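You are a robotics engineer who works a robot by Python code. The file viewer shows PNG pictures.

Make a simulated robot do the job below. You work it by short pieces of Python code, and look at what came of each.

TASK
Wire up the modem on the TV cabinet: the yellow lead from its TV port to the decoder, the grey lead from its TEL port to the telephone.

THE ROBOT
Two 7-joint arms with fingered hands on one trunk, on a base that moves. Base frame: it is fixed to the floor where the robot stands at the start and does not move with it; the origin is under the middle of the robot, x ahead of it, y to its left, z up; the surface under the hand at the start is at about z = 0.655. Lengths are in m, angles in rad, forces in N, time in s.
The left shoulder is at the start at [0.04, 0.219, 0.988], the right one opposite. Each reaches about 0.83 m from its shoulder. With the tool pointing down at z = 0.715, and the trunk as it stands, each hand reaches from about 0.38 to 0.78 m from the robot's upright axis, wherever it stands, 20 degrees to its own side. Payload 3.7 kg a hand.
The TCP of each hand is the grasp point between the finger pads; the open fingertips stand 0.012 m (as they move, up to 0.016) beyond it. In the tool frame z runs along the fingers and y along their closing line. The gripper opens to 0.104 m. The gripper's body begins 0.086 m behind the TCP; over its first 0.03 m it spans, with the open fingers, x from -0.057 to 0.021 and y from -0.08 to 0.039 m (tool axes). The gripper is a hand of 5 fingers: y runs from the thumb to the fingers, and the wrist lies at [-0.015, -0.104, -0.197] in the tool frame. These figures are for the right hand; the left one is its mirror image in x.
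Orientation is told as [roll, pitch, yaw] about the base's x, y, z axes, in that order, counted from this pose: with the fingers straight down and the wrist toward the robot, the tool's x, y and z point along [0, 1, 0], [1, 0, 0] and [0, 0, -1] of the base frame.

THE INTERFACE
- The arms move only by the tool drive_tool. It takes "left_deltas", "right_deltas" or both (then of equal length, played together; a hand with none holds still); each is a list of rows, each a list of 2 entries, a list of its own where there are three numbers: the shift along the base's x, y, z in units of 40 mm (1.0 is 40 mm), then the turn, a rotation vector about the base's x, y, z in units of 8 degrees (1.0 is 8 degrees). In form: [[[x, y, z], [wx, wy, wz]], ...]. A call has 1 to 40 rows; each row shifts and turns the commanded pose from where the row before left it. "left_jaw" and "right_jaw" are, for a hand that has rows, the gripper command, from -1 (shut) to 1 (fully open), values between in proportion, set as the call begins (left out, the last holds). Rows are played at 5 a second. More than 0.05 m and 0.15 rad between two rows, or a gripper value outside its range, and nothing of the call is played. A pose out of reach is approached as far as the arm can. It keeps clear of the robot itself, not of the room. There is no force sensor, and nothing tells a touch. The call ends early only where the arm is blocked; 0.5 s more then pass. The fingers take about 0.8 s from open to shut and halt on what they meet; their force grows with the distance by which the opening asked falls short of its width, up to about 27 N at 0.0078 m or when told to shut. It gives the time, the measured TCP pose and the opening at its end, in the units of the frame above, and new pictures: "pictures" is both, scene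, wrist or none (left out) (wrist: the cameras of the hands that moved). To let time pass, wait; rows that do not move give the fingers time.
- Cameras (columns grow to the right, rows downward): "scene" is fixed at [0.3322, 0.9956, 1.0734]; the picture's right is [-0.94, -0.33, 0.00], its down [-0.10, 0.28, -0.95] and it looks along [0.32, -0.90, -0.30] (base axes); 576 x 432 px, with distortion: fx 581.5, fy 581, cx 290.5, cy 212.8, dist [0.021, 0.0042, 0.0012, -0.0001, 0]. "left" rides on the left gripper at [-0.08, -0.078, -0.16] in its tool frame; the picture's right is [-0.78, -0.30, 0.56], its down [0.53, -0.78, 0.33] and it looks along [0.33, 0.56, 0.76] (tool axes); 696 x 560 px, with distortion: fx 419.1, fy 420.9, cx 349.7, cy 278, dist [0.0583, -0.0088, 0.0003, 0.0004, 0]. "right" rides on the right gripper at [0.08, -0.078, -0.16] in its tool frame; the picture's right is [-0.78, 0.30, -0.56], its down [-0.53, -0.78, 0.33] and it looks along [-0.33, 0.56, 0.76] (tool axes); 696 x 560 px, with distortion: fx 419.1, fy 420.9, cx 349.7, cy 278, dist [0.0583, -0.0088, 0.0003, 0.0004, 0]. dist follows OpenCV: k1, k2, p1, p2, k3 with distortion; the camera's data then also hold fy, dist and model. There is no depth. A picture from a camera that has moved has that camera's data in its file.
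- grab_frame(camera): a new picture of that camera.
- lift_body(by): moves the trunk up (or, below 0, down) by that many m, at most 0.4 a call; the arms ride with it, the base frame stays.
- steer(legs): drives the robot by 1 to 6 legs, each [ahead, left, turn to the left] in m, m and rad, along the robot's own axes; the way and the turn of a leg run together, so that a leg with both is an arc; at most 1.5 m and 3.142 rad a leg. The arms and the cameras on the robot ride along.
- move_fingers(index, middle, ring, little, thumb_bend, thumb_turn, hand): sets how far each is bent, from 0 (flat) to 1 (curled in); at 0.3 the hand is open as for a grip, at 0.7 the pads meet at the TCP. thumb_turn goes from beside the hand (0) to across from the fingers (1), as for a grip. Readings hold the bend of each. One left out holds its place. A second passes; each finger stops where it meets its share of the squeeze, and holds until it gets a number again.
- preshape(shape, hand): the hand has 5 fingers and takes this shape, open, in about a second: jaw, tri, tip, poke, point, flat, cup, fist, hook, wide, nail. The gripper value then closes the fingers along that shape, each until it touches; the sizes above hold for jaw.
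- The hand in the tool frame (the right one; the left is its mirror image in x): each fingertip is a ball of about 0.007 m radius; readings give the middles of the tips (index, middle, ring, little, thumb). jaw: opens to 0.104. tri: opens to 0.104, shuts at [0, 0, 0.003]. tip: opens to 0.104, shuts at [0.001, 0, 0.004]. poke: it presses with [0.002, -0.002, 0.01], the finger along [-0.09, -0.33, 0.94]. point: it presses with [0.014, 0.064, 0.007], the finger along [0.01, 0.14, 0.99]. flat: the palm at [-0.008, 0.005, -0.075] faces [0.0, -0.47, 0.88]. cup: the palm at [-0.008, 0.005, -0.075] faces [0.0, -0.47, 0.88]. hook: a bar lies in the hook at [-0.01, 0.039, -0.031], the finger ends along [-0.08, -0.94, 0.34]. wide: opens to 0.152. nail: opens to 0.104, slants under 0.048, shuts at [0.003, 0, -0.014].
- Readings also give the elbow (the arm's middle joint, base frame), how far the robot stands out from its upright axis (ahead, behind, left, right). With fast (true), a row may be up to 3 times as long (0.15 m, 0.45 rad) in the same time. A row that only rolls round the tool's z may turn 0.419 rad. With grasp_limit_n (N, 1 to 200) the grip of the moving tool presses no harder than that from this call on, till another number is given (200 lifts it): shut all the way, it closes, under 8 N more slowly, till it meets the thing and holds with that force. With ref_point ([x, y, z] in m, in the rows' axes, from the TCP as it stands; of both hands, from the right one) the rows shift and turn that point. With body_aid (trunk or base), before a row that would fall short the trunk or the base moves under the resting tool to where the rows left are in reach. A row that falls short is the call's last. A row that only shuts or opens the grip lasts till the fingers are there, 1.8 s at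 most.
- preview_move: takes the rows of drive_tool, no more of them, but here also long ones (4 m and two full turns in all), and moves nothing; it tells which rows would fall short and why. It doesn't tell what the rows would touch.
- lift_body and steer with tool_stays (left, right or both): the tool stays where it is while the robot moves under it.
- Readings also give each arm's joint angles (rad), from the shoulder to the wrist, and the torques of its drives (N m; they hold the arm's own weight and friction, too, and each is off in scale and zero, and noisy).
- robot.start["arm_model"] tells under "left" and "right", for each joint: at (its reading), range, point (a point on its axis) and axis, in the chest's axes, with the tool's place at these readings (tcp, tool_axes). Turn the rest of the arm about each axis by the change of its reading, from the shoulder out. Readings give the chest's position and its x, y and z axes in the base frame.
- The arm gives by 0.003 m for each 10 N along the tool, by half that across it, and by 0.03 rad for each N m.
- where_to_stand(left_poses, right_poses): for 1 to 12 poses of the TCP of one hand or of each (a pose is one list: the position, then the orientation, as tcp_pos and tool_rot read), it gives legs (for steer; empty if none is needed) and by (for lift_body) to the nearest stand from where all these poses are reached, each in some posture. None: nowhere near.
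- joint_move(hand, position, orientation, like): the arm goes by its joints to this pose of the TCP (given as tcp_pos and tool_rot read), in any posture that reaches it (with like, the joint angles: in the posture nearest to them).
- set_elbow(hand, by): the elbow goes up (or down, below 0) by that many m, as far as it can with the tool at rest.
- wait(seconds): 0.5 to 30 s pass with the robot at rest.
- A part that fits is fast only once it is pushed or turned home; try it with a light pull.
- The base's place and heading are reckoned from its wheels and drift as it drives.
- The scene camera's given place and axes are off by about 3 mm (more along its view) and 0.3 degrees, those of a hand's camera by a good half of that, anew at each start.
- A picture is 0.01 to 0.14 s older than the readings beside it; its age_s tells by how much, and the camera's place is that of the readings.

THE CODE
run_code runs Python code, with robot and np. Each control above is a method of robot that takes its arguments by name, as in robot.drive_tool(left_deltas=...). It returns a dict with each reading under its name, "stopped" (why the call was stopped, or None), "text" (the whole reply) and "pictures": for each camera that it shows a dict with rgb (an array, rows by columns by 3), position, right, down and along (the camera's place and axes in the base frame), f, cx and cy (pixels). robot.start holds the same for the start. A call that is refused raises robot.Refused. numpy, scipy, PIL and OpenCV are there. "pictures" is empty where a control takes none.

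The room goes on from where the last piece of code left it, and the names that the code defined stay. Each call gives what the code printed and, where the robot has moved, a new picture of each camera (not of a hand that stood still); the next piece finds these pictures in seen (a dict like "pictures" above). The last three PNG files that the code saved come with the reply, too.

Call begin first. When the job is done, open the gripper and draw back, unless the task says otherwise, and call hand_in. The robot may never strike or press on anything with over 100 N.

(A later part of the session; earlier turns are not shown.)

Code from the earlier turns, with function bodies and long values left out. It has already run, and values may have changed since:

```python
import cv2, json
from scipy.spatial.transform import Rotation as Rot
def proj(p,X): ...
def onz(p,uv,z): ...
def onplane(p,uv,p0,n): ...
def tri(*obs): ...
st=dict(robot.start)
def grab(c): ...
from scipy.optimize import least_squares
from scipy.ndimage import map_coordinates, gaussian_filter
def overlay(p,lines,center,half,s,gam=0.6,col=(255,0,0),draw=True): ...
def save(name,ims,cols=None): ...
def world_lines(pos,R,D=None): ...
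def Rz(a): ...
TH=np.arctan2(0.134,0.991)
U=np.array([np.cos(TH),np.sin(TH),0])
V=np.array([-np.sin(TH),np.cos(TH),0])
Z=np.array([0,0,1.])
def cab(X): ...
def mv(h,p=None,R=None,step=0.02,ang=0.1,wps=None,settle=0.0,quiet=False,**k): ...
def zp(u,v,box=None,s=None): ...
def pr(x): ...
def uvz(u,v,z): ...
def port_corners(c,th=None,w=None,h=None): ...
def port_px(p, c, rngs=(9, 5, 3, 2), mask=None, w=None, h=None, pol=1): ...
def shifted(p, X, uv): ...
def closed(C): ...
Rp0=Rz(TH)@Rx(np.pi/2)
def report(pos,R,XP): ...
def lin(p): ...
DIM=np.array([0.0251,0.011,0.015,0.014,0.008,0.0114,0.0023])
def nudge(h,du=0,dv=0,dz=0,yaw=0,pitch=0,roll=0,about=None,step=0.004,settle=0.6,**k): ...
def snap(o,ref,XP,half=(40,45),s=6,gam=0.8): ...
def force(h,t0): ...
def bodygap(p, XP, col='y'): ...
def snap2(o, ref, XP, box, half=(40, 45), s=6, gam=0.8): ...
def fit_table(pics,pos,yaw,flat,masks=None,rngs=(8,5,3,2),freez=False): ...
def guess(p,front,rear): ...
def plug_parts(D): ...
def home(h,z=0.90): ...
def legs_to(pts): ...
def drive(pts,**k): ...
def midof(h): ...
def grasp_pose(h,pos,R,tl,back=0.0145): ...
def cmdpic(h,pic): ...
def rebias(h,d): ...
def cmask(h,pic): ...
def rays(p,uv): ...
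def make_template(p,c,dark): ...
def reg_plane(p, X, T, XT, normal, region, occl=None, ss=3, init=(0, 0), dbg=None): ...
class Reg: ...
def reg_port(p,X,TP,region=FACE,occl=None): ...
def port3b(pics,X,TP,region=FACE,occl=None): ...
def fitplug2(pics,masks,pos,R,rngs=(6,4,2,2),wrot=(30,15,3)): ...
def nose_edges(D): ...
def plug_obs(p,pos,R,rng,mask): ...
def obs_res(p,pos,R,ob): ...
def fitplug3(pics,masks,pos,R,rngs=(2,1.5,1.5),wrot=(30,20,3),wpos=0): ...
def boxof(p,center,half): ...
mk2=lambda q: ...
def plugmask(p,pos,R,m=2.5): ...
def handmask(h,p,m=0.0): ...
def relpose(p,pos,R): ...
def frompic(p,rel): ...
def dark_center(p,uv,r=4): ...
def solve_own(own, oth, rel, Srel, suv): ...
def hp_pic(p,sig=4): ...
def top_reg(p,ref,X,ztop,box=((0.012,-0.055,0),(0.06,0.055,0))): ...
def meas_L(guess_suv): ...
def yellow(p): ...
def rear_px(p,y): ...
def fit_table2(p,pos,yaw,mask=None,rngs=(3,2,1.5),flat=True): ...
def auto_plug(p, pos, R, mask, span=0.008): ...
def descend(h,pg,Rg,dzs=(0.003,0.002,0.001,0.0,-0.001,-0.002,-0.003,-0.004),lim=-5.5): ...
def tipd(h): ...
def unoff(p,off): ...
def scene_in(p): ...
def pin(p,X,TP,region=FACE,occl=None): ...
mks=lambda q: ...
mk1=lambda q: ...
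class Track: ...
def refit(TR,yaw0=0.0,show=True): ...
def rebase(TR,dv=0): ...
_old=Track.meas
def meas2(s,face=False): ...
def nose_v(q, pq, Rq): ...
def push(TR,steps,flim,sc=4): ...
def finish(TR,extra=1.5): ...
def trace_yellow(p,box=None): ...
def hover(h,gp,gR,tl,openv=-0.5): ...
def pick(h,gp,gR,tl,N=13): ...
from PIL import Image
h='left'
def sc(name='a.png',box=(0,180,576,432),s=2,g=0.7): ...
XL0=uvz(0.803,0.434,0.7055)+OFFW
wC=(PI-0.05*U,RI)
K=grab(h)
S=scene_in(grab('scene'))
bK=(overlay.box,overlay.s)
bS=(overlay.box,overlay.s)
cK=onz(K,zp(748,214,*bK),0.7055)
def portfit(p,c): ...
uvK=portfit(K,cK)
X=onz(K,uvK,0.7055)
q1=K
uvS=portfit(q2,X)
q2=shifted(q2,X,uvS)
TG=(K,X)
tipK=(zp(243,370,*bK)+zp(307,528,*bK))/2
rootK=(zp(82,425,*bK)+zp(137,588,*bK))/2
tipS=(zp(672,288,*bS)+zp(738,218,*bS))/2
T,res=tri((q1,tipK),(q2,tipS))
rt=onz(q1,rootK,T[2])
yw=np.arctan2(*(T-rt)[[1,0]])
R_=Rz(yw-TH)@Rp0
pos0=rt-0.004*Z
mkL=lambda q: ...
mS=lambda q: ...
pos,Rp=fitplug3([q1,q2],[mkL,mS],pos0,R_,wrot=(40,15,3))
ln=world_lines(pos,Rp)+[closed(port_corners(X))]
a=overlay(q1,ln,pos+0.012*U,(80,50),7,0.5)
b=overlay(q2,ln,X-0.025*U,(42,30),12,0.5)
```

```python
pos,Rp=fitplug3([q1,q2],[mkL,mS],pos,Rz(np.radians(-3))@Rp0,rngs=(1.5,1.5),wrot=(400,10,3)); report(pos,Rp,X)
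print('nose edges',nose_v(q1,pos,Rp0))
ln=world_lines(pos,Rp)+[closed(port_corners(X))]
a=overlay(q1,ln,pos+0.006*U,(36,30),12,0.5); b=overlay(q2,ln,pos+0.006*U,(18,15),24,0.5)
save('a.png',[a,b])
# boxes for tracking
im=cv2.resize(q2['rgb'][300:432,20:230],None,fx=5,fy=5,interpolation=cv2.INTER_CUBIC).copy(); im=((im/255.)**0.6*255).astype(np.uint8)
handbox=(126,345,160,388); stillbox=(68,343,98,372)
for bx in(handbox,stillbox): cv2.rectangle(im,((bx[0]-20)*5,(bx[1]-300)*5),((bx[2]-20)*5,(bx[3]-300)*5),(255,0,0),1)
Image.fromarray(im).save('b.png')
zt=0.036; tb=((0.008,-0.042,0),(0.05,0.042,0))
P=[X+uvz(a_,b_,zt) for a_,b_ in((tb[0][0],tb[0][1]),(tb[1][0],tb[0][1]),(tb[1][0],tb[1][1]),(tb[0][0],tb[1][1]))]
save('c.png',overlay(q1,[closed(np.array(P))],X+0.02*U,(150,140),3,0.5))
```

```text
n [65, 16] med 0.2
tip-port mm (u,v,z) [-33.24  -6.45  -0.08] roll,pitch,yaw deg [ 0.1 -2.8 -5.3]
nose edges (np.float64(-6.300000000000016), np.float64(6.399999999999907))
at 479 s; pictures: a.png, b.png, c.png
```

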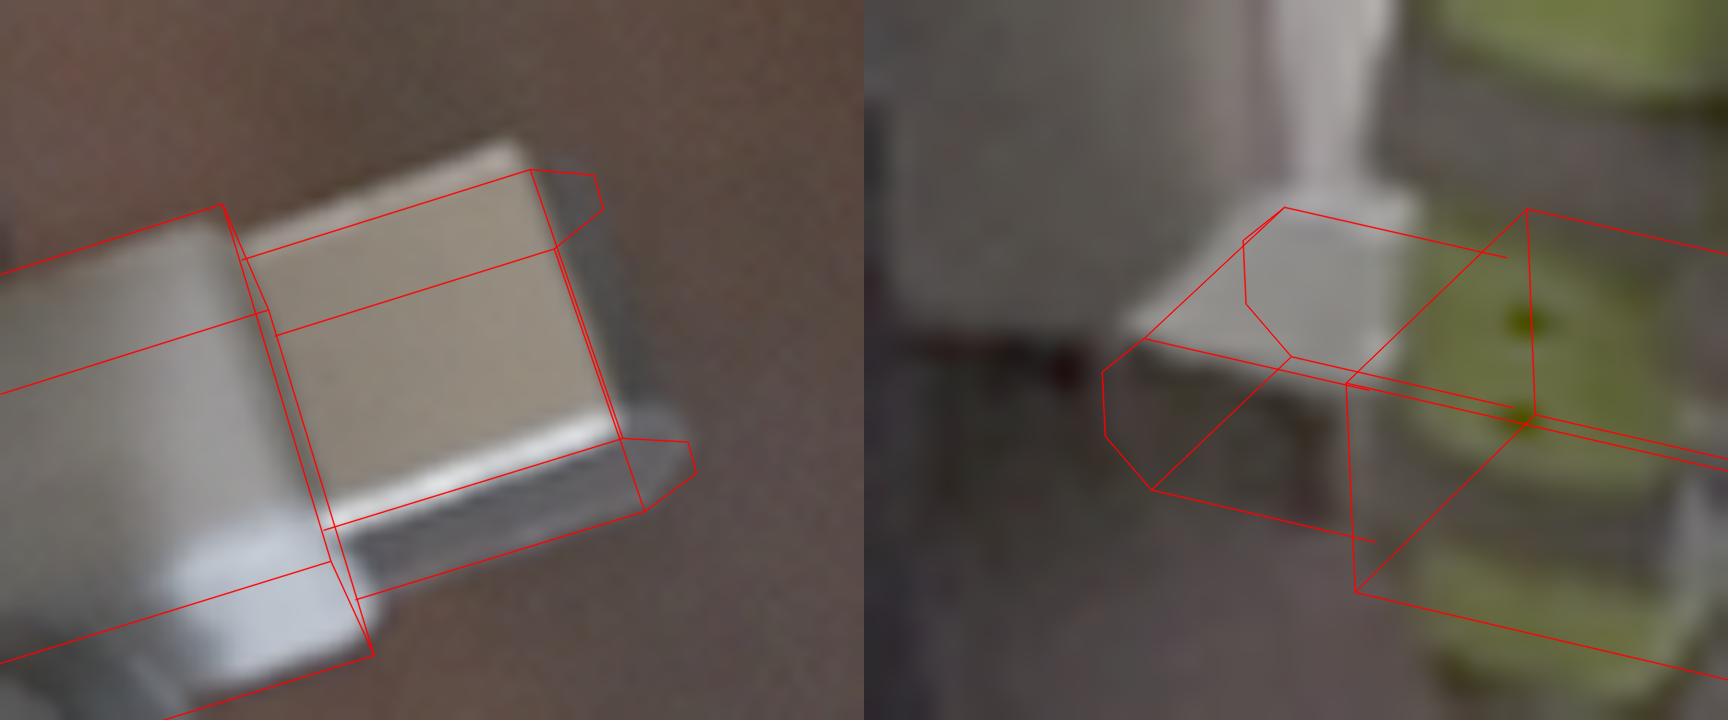

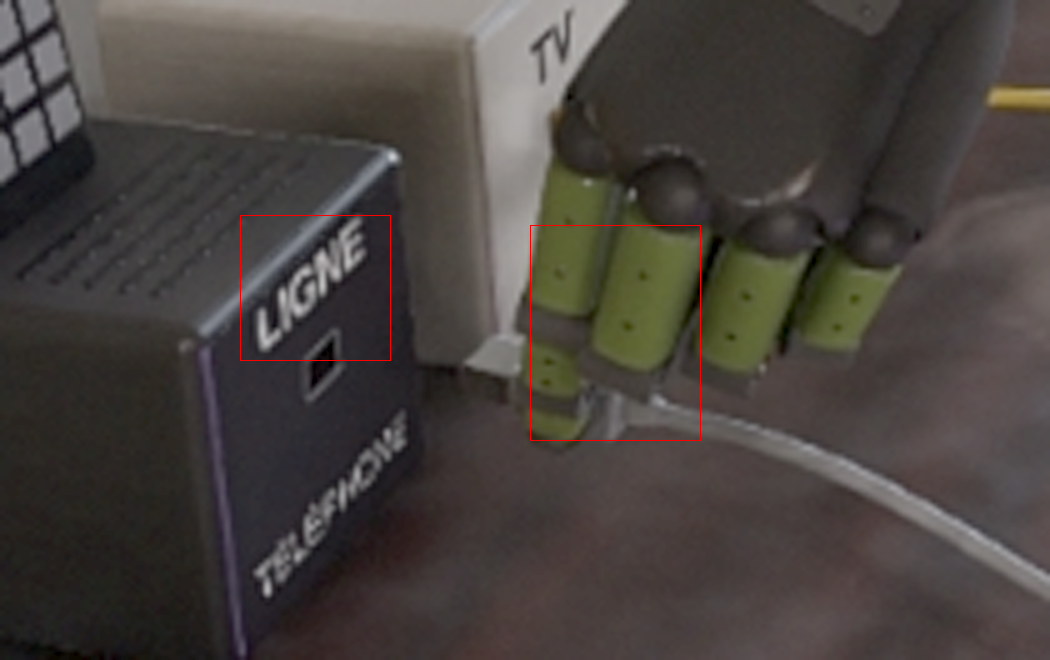

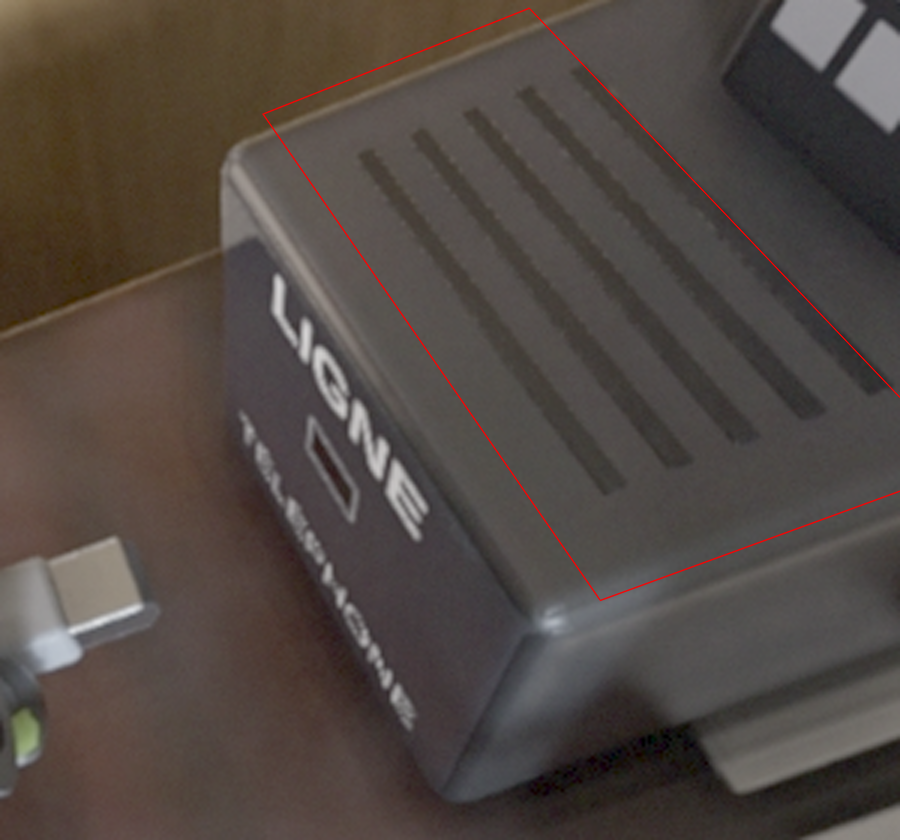

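```python
bc=(overlay.box,overlay.s)
sp=lambda x,y:np.array([(x+.5)/5-.5+20,(y+.5)/5-.5+300])
for a_,b_ in(((368,152),(152,293)),((610,490),(305,163)),((422,132),(121,289)),((472,112),(88,285))):
    T,r=tri((q1,zp(*a_,*bc)),(q2,sp(*b_))); print((cab(T-X)*1000).round(1),(r*1000).round(1))
```

```text
[18.2 29.6 33.7] [0.4 0.4]
[ 18.2 -29.4  32.1] [0.2 0.2]
[26.1 29.1 33.7] [0.7 0.7]
[33.7 29.2 33.7] [0.7 0.7]
at 479 s; pictures: none, as the robot has not moved
```

```python
zt=0.033; tb=((0.010,-0.036,0),(0.052,0.036,0))
pos=pos+uvz(0.0002,0.0004,0.0007); Rp=Rz(np.radians(1.5))@Rp
nb=proj(q1,pos+0.007*U+0.004*Z)[0]; nosebox=(int(nb[0]-11),int(nb[1]-11),int(nb[0]+12),int(nb[1]+16))
stillbox=(68,343,98,366)
TR=Track(h,q1,'scene',q2,X,pos,Rp,zt,tb,handbox,stillbox,nosebox,TG)
tip=report(pos,Rp,X)
nudge(h,16,5.5,-0.5,yaw=3.5,pitch=2.5,about=tip)
e,dn=TR.meas2(face=True); save('a.png',TR.ims(9)); print(tipd(h))
```

```text
tip-port mm (u,v,z) [-33.01  -5.69   0.62] roll,pitch,yaw deg [ 0.1 -2.8 -3.8]
left at [0.7531 0.4439 0.713 ] lag mm(u,v,z) [ 0.7 -0.2  0.4] rot [ 0.2 -0.1 -0.3] q [ 1.17  0.35 -1.35  1.13  0.56 -1.85  2.61] w 0.0069
top match 0.93
face-top mm [-0.22 -0.51 -0.25] 0.97
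still [-0. -0.] hand match 0.88 slide -2.8 res [0.1 0. ] in-hand px [0. 0.] | tip-port mm (u,v,z) [-17.83  -1.65   2.82] roll,pitch,yaw deg [ 0.5 -0.5 -0.5]
   in-hand px [-0.2 -2.4] 0.96
(np.float64(23.1), array([-0.0015,  0.0078,  0.0038]), array([-0.0017, -0.0153,  0.0027]))
at 481 s; pictures: scene, left, a.png
```

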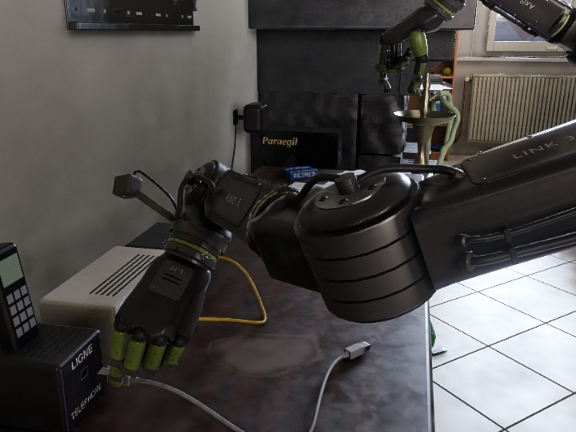

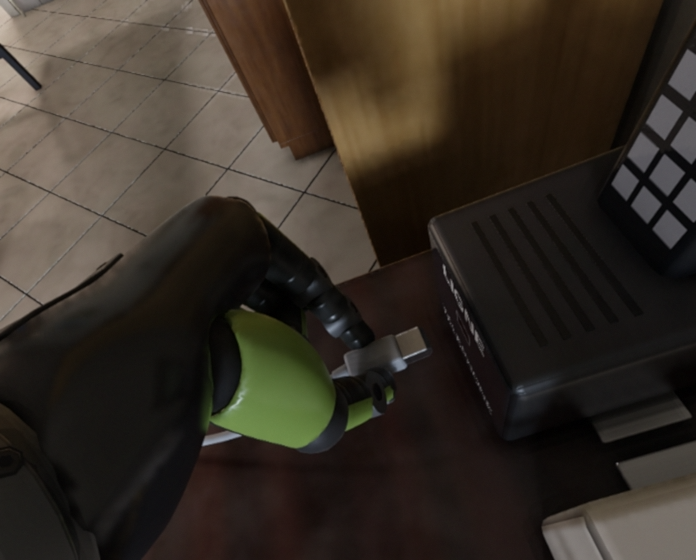

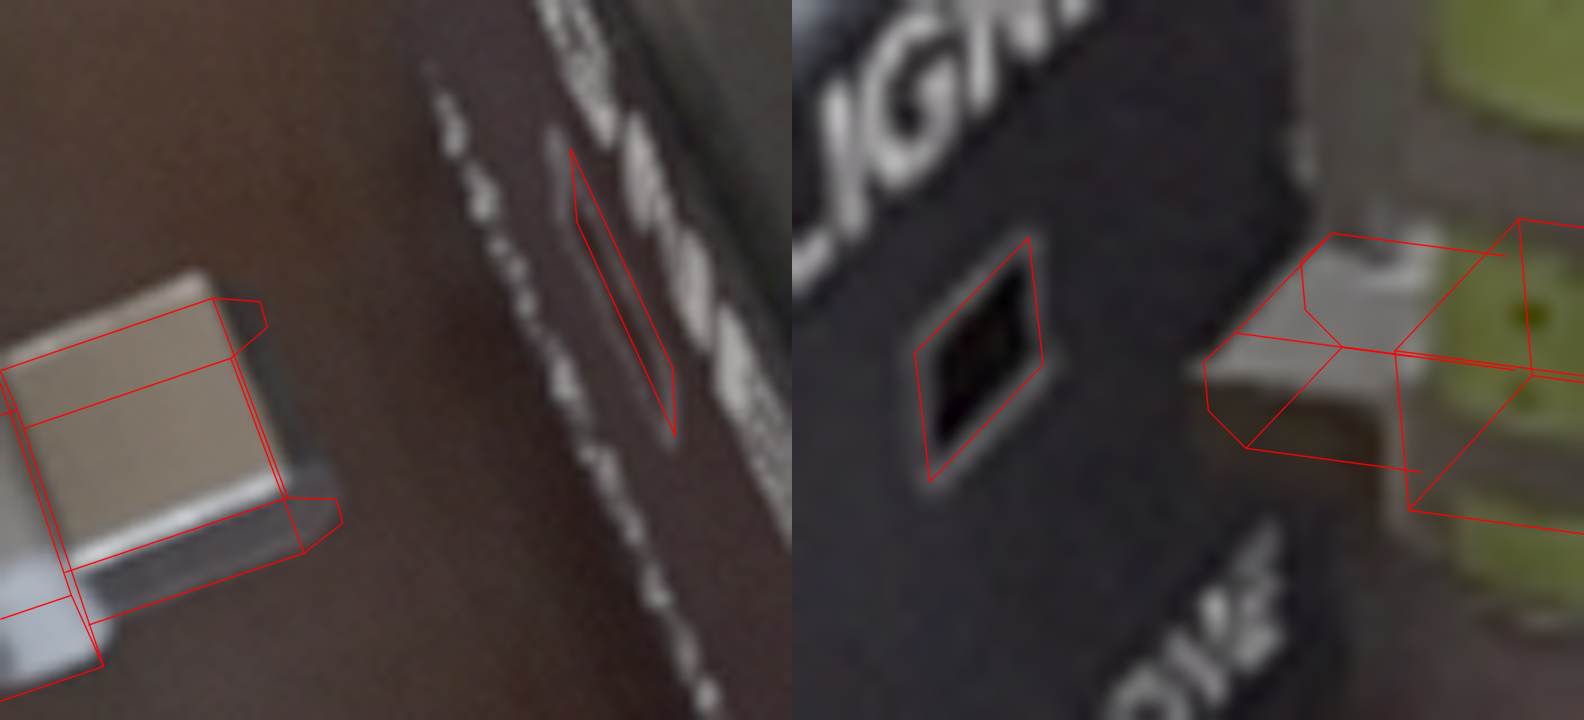

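```python
LN=0.0117
def edge_pt(p,Pc,d,sign,rng=0.0016,ridge=False):
    # along d through Pc: place of the strongest bright-to-dark step going outward
    ts=np.arange(-rng,rng+1e-9,0.00005); im=gaussian_filter(lin(p).mean(2),0.5)
    uv=proj(p,Pc+np.outer(ts,d)); v=map_coordinates(im,[uv[:,1],uv[:,0]],order=3)
    g=-np.gradient(gaussian_filter(v,3,mode='nearest')); i=np.argmax(g[3:-3])+3
    return uv[i],g[i]
def nosefit(own,oth,pos,Rp,w=0.012,iters=3,edges_o=('L','R','F'),edges_s=('L','F','R'),xs_s=(0.004,0.011),xs_o=(0.002,0.011),wp=3,verbose=True,wr=60):
    # frame: x along the nose, y to its left, z up; origin at the body's front
    A=Rp@(Rz(TH).T@Rp0).T; x=np.r_[pos,0,0,0]
    def seg(e,x,xs):
        R=Rot.from_rotvec(x[3:]).as_matrix()@A; o=x[:3]
        if e=='F': a,b,d=[LN,-w*0.38,0.004],[LN,w*0.38,0.004],[1,0,0]
        else: s_=1 if e=='L' else -1; a,b,d=[xs[0],s_*w/2,0.004],[xs[1],s_*w/2,0.004],[0,s_,0]
        return o+R@a,o+R@b,R@np.array(d,float)
    for it in range(iters):
        obs=[]
        for p,es,xs in((own,edges_o,xs_o),(oth,edges_s,xs_s)):
            for e in es:
                a,b,d=seg(e,x,xs)
                for t in np.linspace(0,1,7): obs.append((p,e,xs,edge_pt(p,a+(b-a)*t,d,1,0.002 if it==0 else 0.0012)[0]))
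        def res(x):
            r=[]
            for p,e,xs,uv in obs:
                a,b,d=seg(e,x,xs); a2,b2=proj(p,np.array([a,b])); n=np.array([a2[1]-b2[1],b2[0]-a2[0]]); n/=np.linalg.norm(n); n*=np.sign(n@(proj(p,a+0.001*d)[0]-a2)); r.append(n@(uv-a2))
            er=cab(Rot.from_matrix(Rot.from_rotvec(x[3:]).as_matrix()@A@Rz(TH).T).as_rotvec())
            return np.r_[r,er[0]*wr,er[1]*wp]
        s=least_squares(res,x,loss='soft_l1',f_scale=0.3,x_scale=0.001); x=s.x
    if verbose: print('edge res px',np.round(s.fun[:-2].reshape(-1,7).mean(1),2))
    return x[:3],Rot.from_rotvec(x[3:]).as_matrix()@Rp
e=_old(TR,'use',inhand=False); q,oth,pq,Rq=TR.last
p_,R_=nosefit(q,oth,pq+uvz(0,0.0012,-0.001),Rz(np.radians(3))@Rq); report(p_,R_,X)
TR.last=(q,oth,p_,R_); save('a.png',TR.ims(9))
p0_,R0_=nosefit(q1,q2,pos,Rp); report(p0_,R0_,X)
```

```text
top match 0.929
face-top mm [-0.22 -0.51 -0.25] 0.97
still [-0. -0.] hand match 0.88 slide -2.7 res [-0.1 -0. ] in-hand px [0. 0.] | tip-port mm (u,v,z) [-17.5   -1.98   2.64] roll,pitch,yaw deg [ 0.5 -0.5 -0.5]
edge res px [ 0.57  0.67 -0.07  0.46  0.21  0.22]
tip-port mm (u,v,z) [-16.61  -0.39   2.48] roll,pitch,yaw deg [ 0.1 -9.9  1.3]
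edge res px [ 0.47  0.55 -0.05  0.45  0.21  0.33]
tip-port mm (u,v,z) [-32.93  -6.08   1.4 ] roll,pitch,yaw deg [ 0.1 -8.1 -4. ]
at 481 s; pictures: a.png
```

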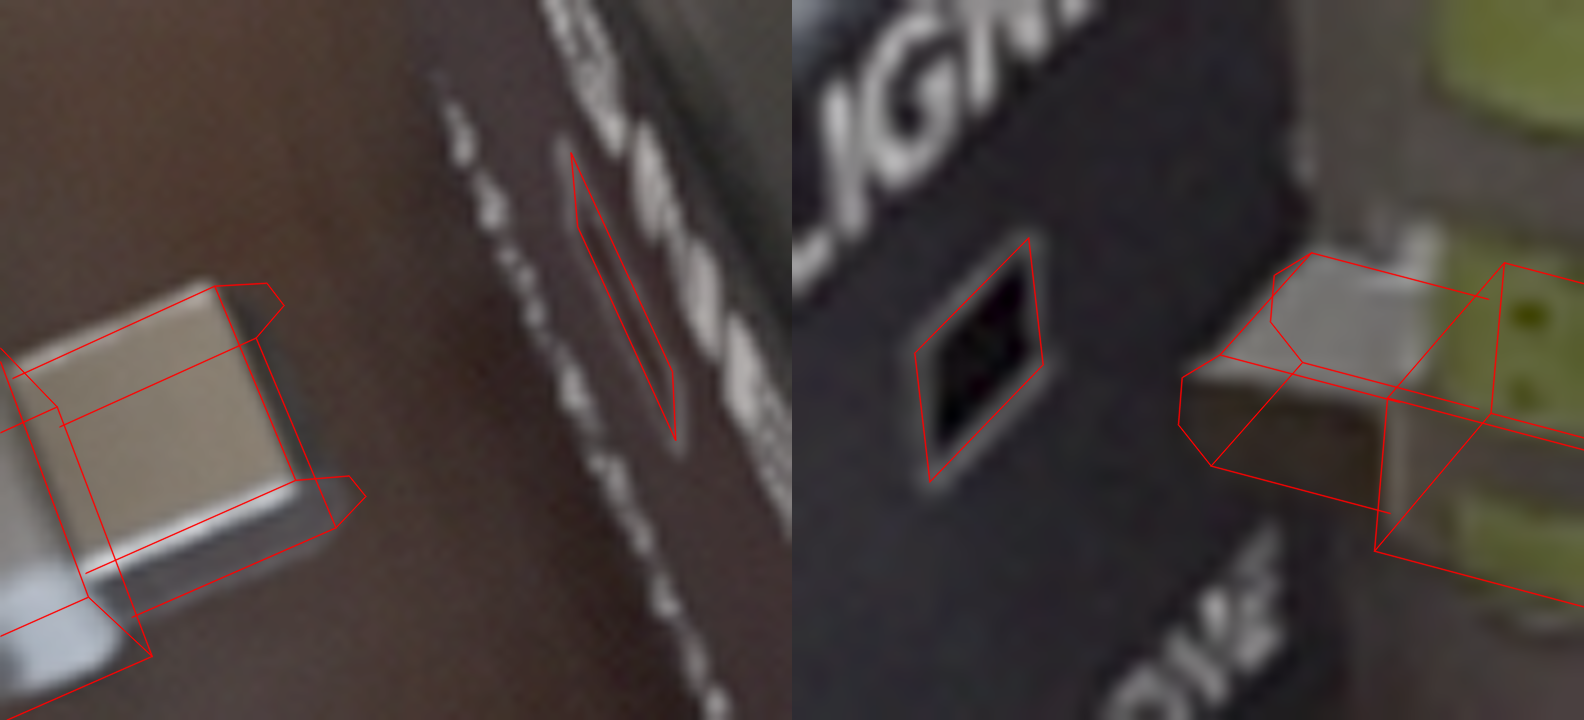

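```python
p_,R_=nosefit(q,oth,pq+uvz(0,0.0012,-0.001),Rz(np.radians(3))@Rq,w=0.0124,edges_s=('L','F'),wp=12); report(p_,R_,X)
TR.last=(q,oth,p_,R_); save('a.png',TR.ims(9))
p0_,R0_=nosefit(q1,q2,pos,Rp,w=0.0124,edges_s=('L','F'),wp=12); report(p0_,R0_,X)
```

```text
edge res px [ 0.19  0.25 -0.1   0.22  0.5 ]
tip-port mm (u,v,z) [-16.86  -0.29   1.68] roll,pitch,yaw deg [ 0.1 -5.4  1.5]
edge res px [ 0.12  0.16 -0.08  0.18  0.38]
tip-port mm (u,v,z) [-32.95  -6.     1.08] roll,pitch,yaw deg [ 0.1 -7.1 -4. ]
at 481 s; pictures: a.png
```

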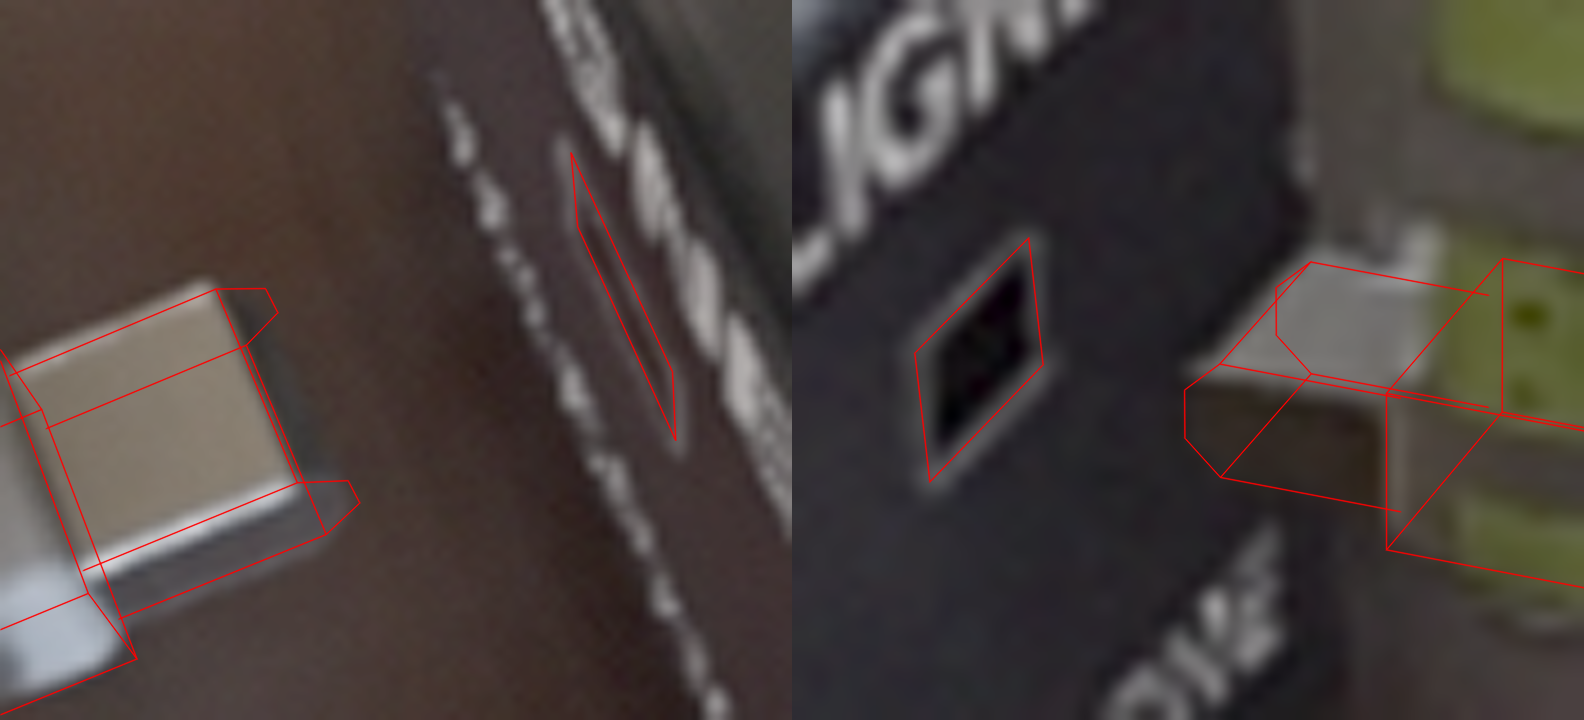

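```python
tipc=p_+0.008*R_[:,0]
ims=[]
for dp in (None,0,4.5):
    if dp is None: ln=[]
    else:
        Rr=Rot.from_rotvec(np.radians(dp)*V).as_matrix()@R_; ln=world_lines(tipc-0.008*Rr[:,0],Rr)
    ims.append(overlay(oth,ln,p_-0.010*U,(34,14),20,0.55))
save('a.png',ims,1)
```

```text
at 481 s; pictures: a.png
```

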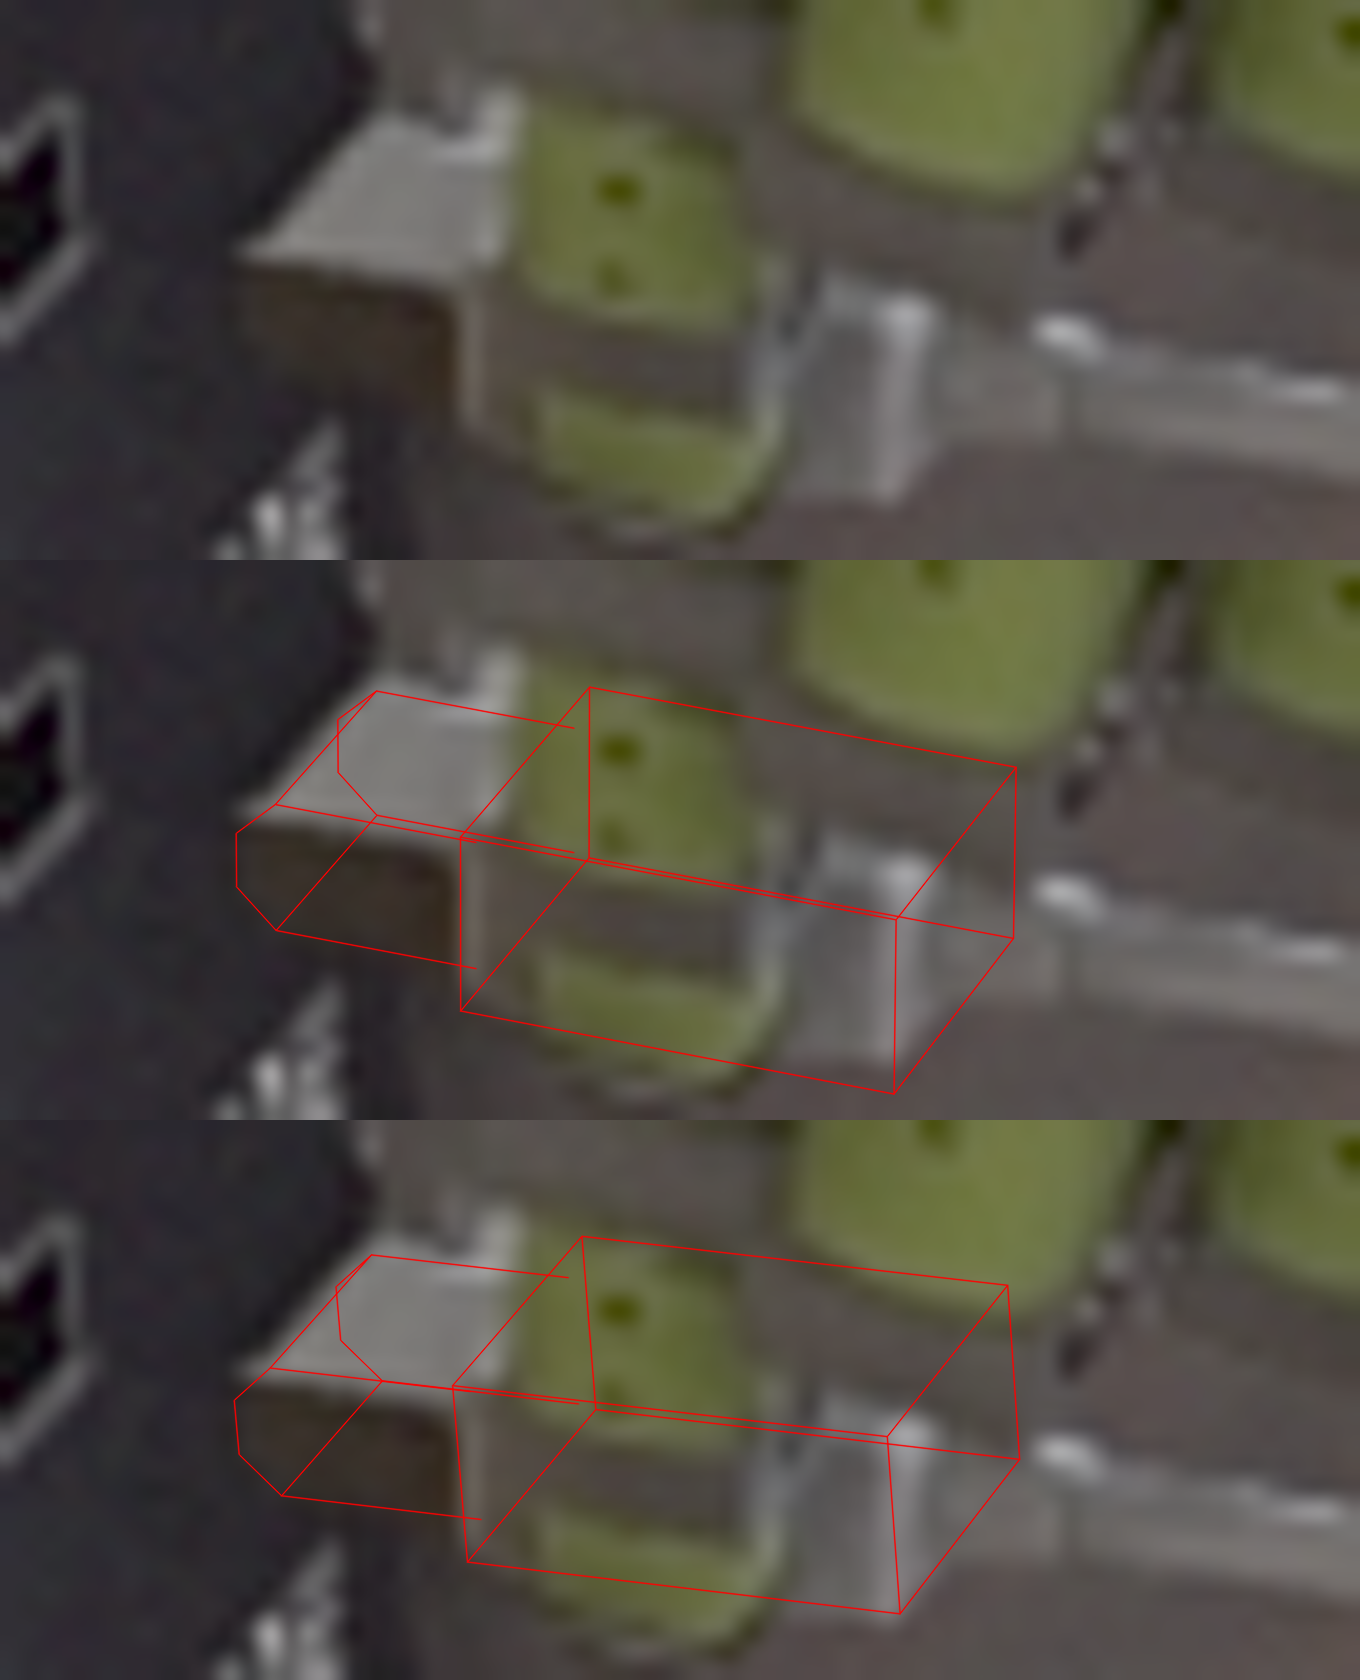

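```python
def nf(TR,face='use',dp=(0,0,0),**k):
    e=_old(TR,face,inhand=False); q,oth,pq,Rq=TR.last
    p_,R_=nosefit(q,oth,pq+uvz(*dp)*1e-3,Rq,w=0.0124,edges_s=('L','F'),wp=50,**k); print('  NOSE',end=' '); tip=report(p_,R_,TR.X)
    TR.last=(q,oth,p_,R_); return tip
p_,R_=nosefit(q,oth,p_,R_,w=0.0124,edges_s=('L','F'),wp=50); tip=report(p_,R_,X); TR.last=(q,oth,p_,R_); rebase(TR)
nudge(h,11,0.1,-1.2,yaw=-2,pitch=0.5,about=tip)
tip=nf(TR,True); save('a.png',TR.ims(9)); print(tipd(h))
```

```text
edge res px [ 0.18  0.23 -0.13  0.22  0.59]
tip-port mm (u,v,z) [-17.2   -0.21   1.08] roll,pitch,yaw deg [ 0.1 -0.2  2.5]
left at [0.7641 0.4462 0.7113] lag mm(u,v,z) [ 0.6  1.  -0.4] rot [ 0.3 -0.  -0. ] q [ 1.18  0.34 -1.35  1.07  0.56 -1.8   2.55] w 0.0072
top match 0.935
face-top mm [-0.41 -0.06 -0.06] 0.95
still [-0. -0.] hand match 0.83 slide -1.9 res [3.  1.2] in-hand px [0. 0.] | tip-port mm (u,v,z) [-5.4   0.63 -1.17] roll,pitch,yaw deg [0.  0.4 0.8]
edge res px [ 0.15  0.19 -0.09  0.22  0.34]
  NOSE tip-port mm (u,v,z) [-5.53 -0.19 -0.38] roll,pitch,yaw deg [ 0.1 -0.2  0.1]
(np.float64(23.1), array([-0.0015,  0.0078,  0.0038]), array([-0.0006, -0.0153,  0.0035]))
at 483 s; pictures: scene, left, a.png
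```

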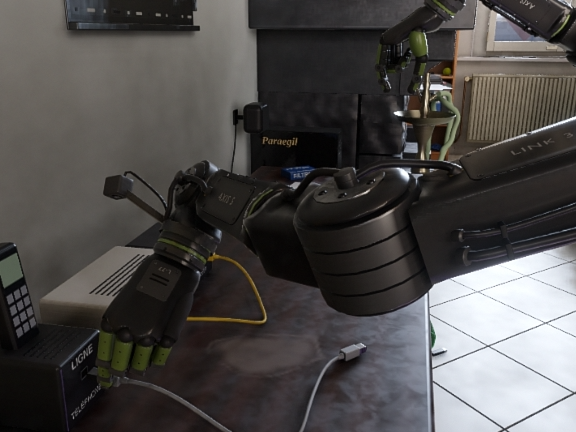

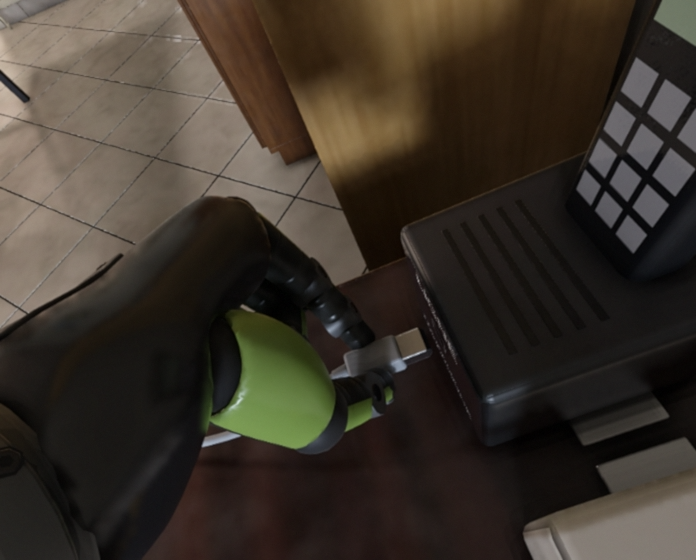

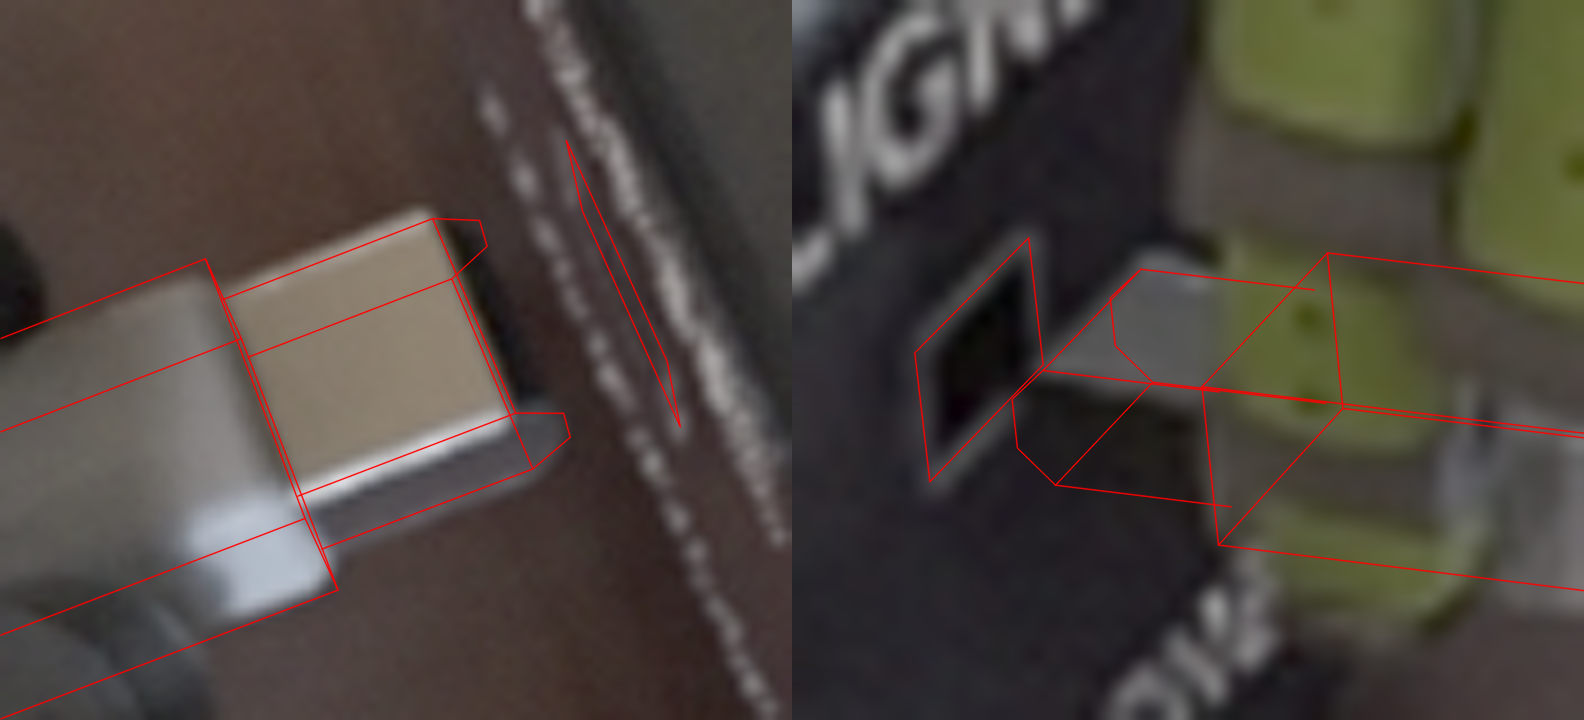

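```python
q,oth,p_,R_=TR.last
handbox=(101,338,134,372); stillbox=(68,343,94,364)
TR=Track(h,q,'scene',oth,X,p_,R_,zt,tb,handbox,stillbox,nosebox,TG)
t0=np.array(st[h+'_joint torques'])
nudge(h,3.5,0.1,0.4)
tip=nf(TR,False); save('a.png',TR.ims(9)); print(tipd(h),force(h,t0))
```

```text
left at [0.7668 0.4459 0.7115] lag mm(u,v,z) [-0.2  0.5 -0.6] rot [ 0.3 -0.1 -0. ] q [ 1.19  0.33 -1.35  1.05  0.56 -1.79  2.54] w 0.0071
top match 0.894
still [-0. -0.] hand match 0.97 slide -3.4 res [0.2 0.1] in-hand px [0. 0.] | tip-port mm (u,v,z) [-2.14  0.28  0.89] roll,pitch,yaw deg [ 0.1 -0.  -0. ]
edge res px [ 0.18  0.18 -0.04  0.12  0.19]
  NOSE tip-port mm (u,v,z) [-2.24  0.12  0.94] roll,pitch,yaw deg [ 0.1 -0.1 -0.5]
(np.float64(23.1), array([-0.0015,  0.0078,  0.0038]), array([-0.0006, -0.0153,  0.0035])) [ 0.3  0.1 -0.2]
at 484 s; pictures: scene, left, a.png
```

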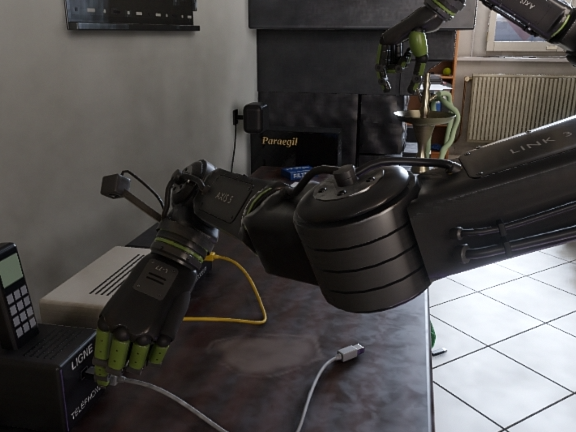

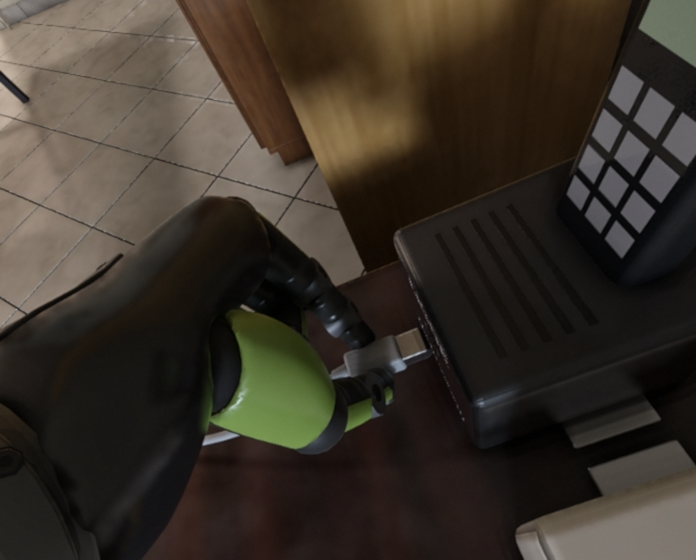

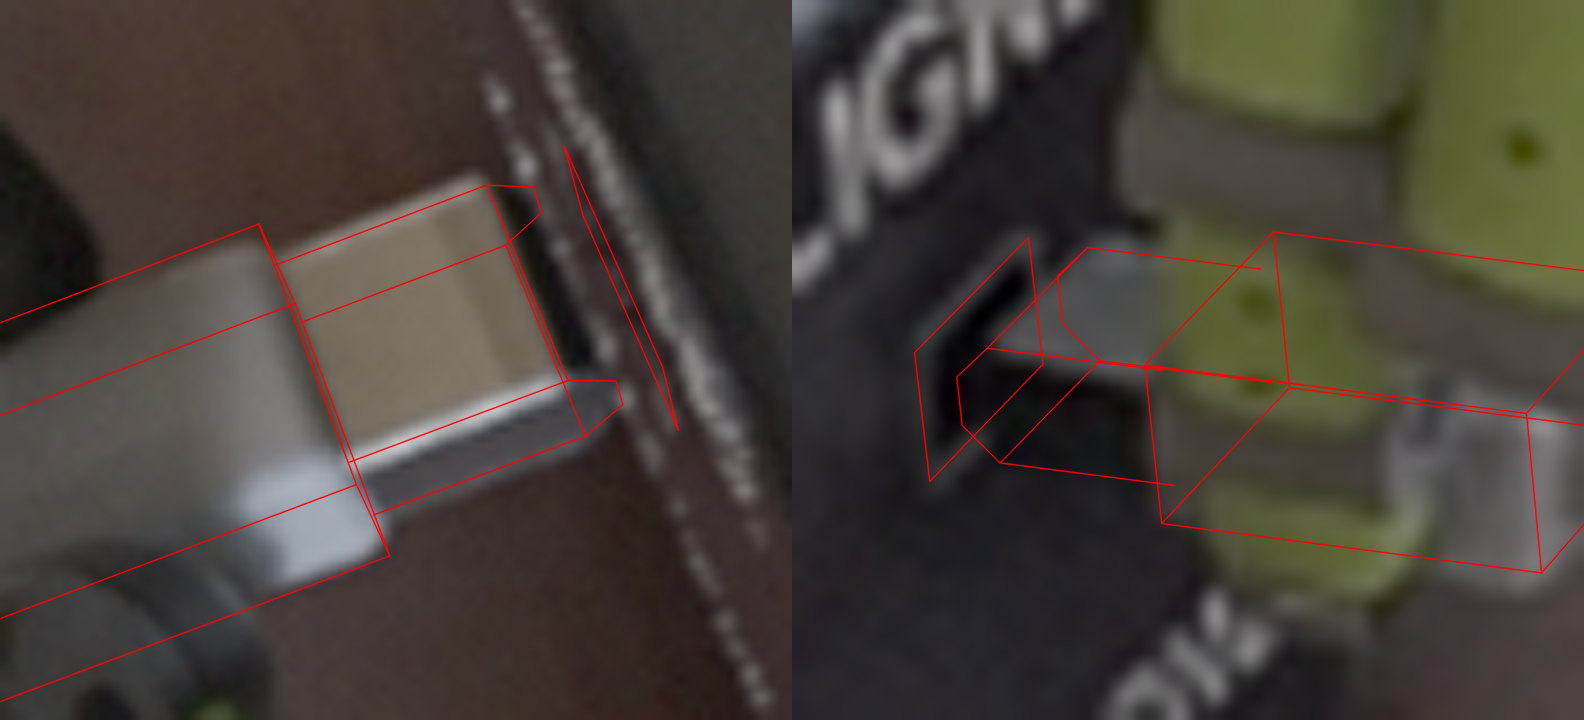

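```python
rebase(TR)
push(TR,[(2,0,-0.6),(2,0,0),(2,0,0),(2,0,0)],5)
```

```text
top match 0.917
still [-0. -0.] hand match 0.95 slide -2.8 res [0.2 0.1] in-hand px [0. 0.] | tip-port mm (u,v,z) [-0.61  0.08 -0.35] roll,pitch,yaw deg [ 0.2 -0.2 -0.5]
      F [-0.1 -0.3  0.3] (np.float64(23.1), array([-0.0015,  0.0078,  0.0038]), array([-0.0006, -0.0153,  0.0035]))
top match 0.915
still [-0.  0.] hand match 0.92 slide -2.8 res [0.5 0.2] in-hand px [0. 0.] | tip-port mm (u,v,z) [ 1.77 -0.41 -0.68] roll,pitch,yaw deg [ 0.2 -0.3 -0.4]
      F [ 0.1 -0.1 -0. ] (np.float64(23.1), array([-0.0015,  0.0078,  0.0038]), array([-0.0006, -0.0153,  0.0035]))
top match 0.902
still [0. 0.] hand match 0.95 slide -2.7 res [0.7 0.2] in-hand px [0. 0.] | tip-port mm (u,v,z) [ 3.1  0.6 -0.4] roll,pitch,yaw deg [ 0.2 -0.2 -0.4]
      F [ 1.  -0.5  0.8] (np.float64(23.1), array([-0.0015,  0.0078,  0.0038]), array([-0.0006, -0.0153,  0.0035]))
top match 0.899
still [0. 0.] hand match 0.97 slide -3.2 res [0.6 0.2] in-hand px [0. 0.] | tip-port mm (u,v,z) [ 5.19 -0.35 -0.24] roll,pitch,yaw deg [ 0.2 -0.3 -0.4]
      F [ 2.4 -0.7  0.9] (np.float64(23.1), array([-0.0015,  0.0078,  0.0038]), array([-0.0001, -0.0152,  0.0025]))
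at 489 s; pictures: scene, left, a.png
```

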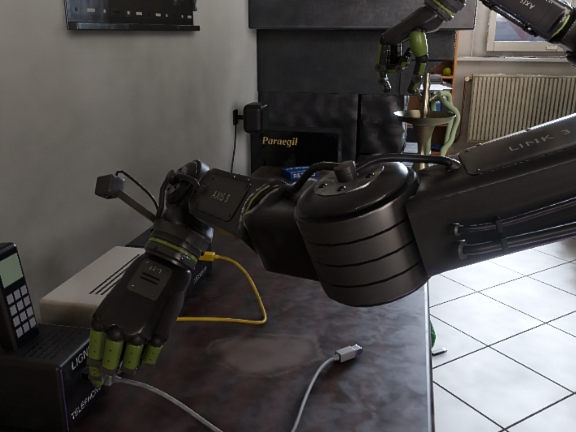

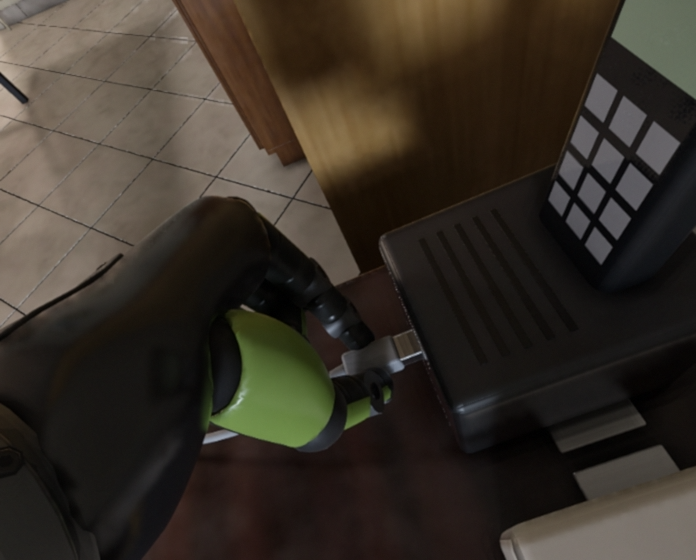

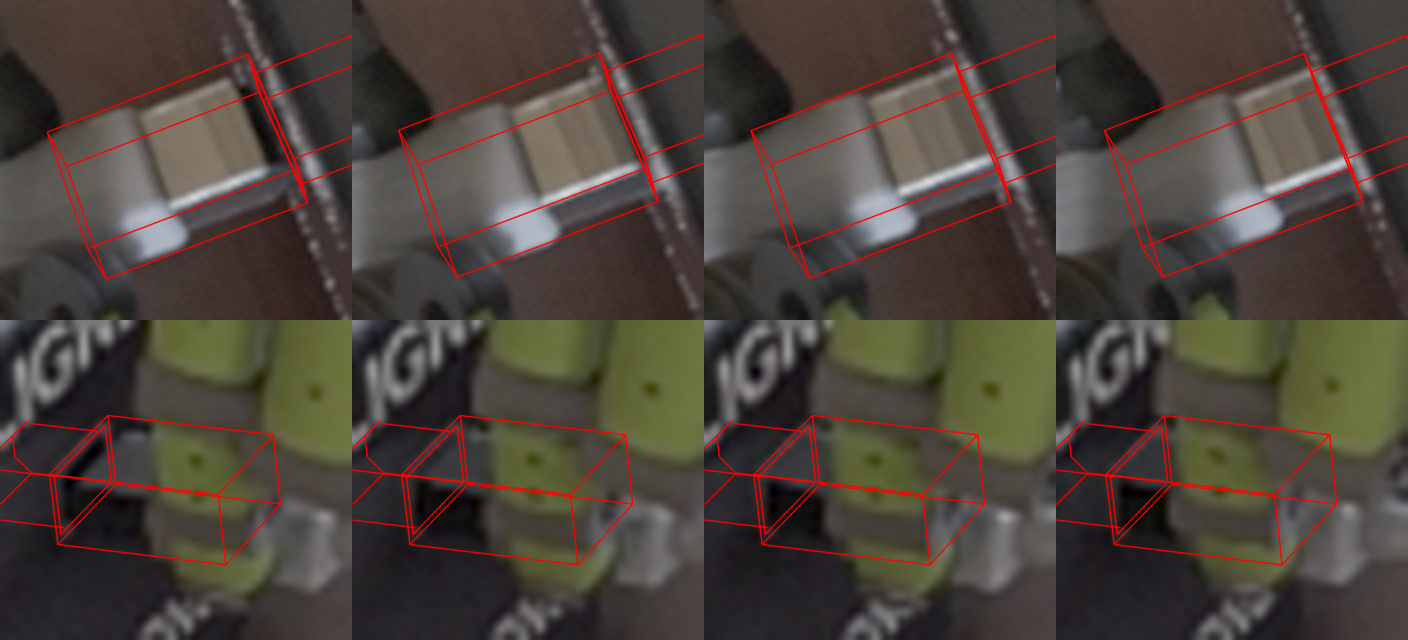

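```python
push(TR,[(2,0,0),(2,0,0),(2,0,0),(2,0,0)],9)
```

```text
top match 0.915
still [0. 0.] hand match 0.97 slide -2.3 res [0.8 0.2] in-hand px [0. 0.] | tip-port mm (u,v,z) [ 6.28 -0.08 -0.11] roll,pitch,yaw deg [ 0.1 -0.2 -0.3]
      F [ 3.6 -0.8  1.1] (np.float64(24.2), array([-0.0008,  0.009 ,  0.0038]), array([-0.0001, -0.0152,  0.0025]))
top match 0.913
still [0. 0.] hand match 0.97 slide -2.3 res [0.9 0.3] in-hand px [0. 0.] | tip-port mm (u,v,z) [ 8.18 -0.43  0.22] roll,pitch,yaw deg [ 0.2 -0.1 -0.4]
      F [ 3.6 -1.2  1. ] (np.float64(22.2), array([-0.0008,  0.009 ,  0.0038]), array([-0.0003, -0.0132,  0.0027]))
top match 0.9
still [0. 0.] hand match 0.98 slide -2.5 res [1.1 0.3] in-hand px [0. 0.] | tip-port mm (u,v,z) [10.01  0.27  0.54] roll,pitch,yaw deg [ 0.2 -0.  -0.4]
      F [ 6.2 -0.7  1. ] (np.float64(23.9), array([-0.0008,  0.009 ,  0.0038]), array([ 0.0002, -0.0148,  0.0024]))
top match 0.899
still [0. 0.] hand match 0.98 slide -2.9 res [1.1 0.3] in-hand px [0. 0.] | tip-port mm (u,v,z) [10.96  0.29  0.86] roll,pitch,yaw deg [ 0.2 -0.1 -0.4]
      F [ 7.8 -1.1  1.2] (np.float64(23.9), array([-0.0008,  0.009 ,  0.0038]), array([ 0.0002, -0.0148,  0.0024]))
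at 493 s; pictures: scene, left, a.png
```

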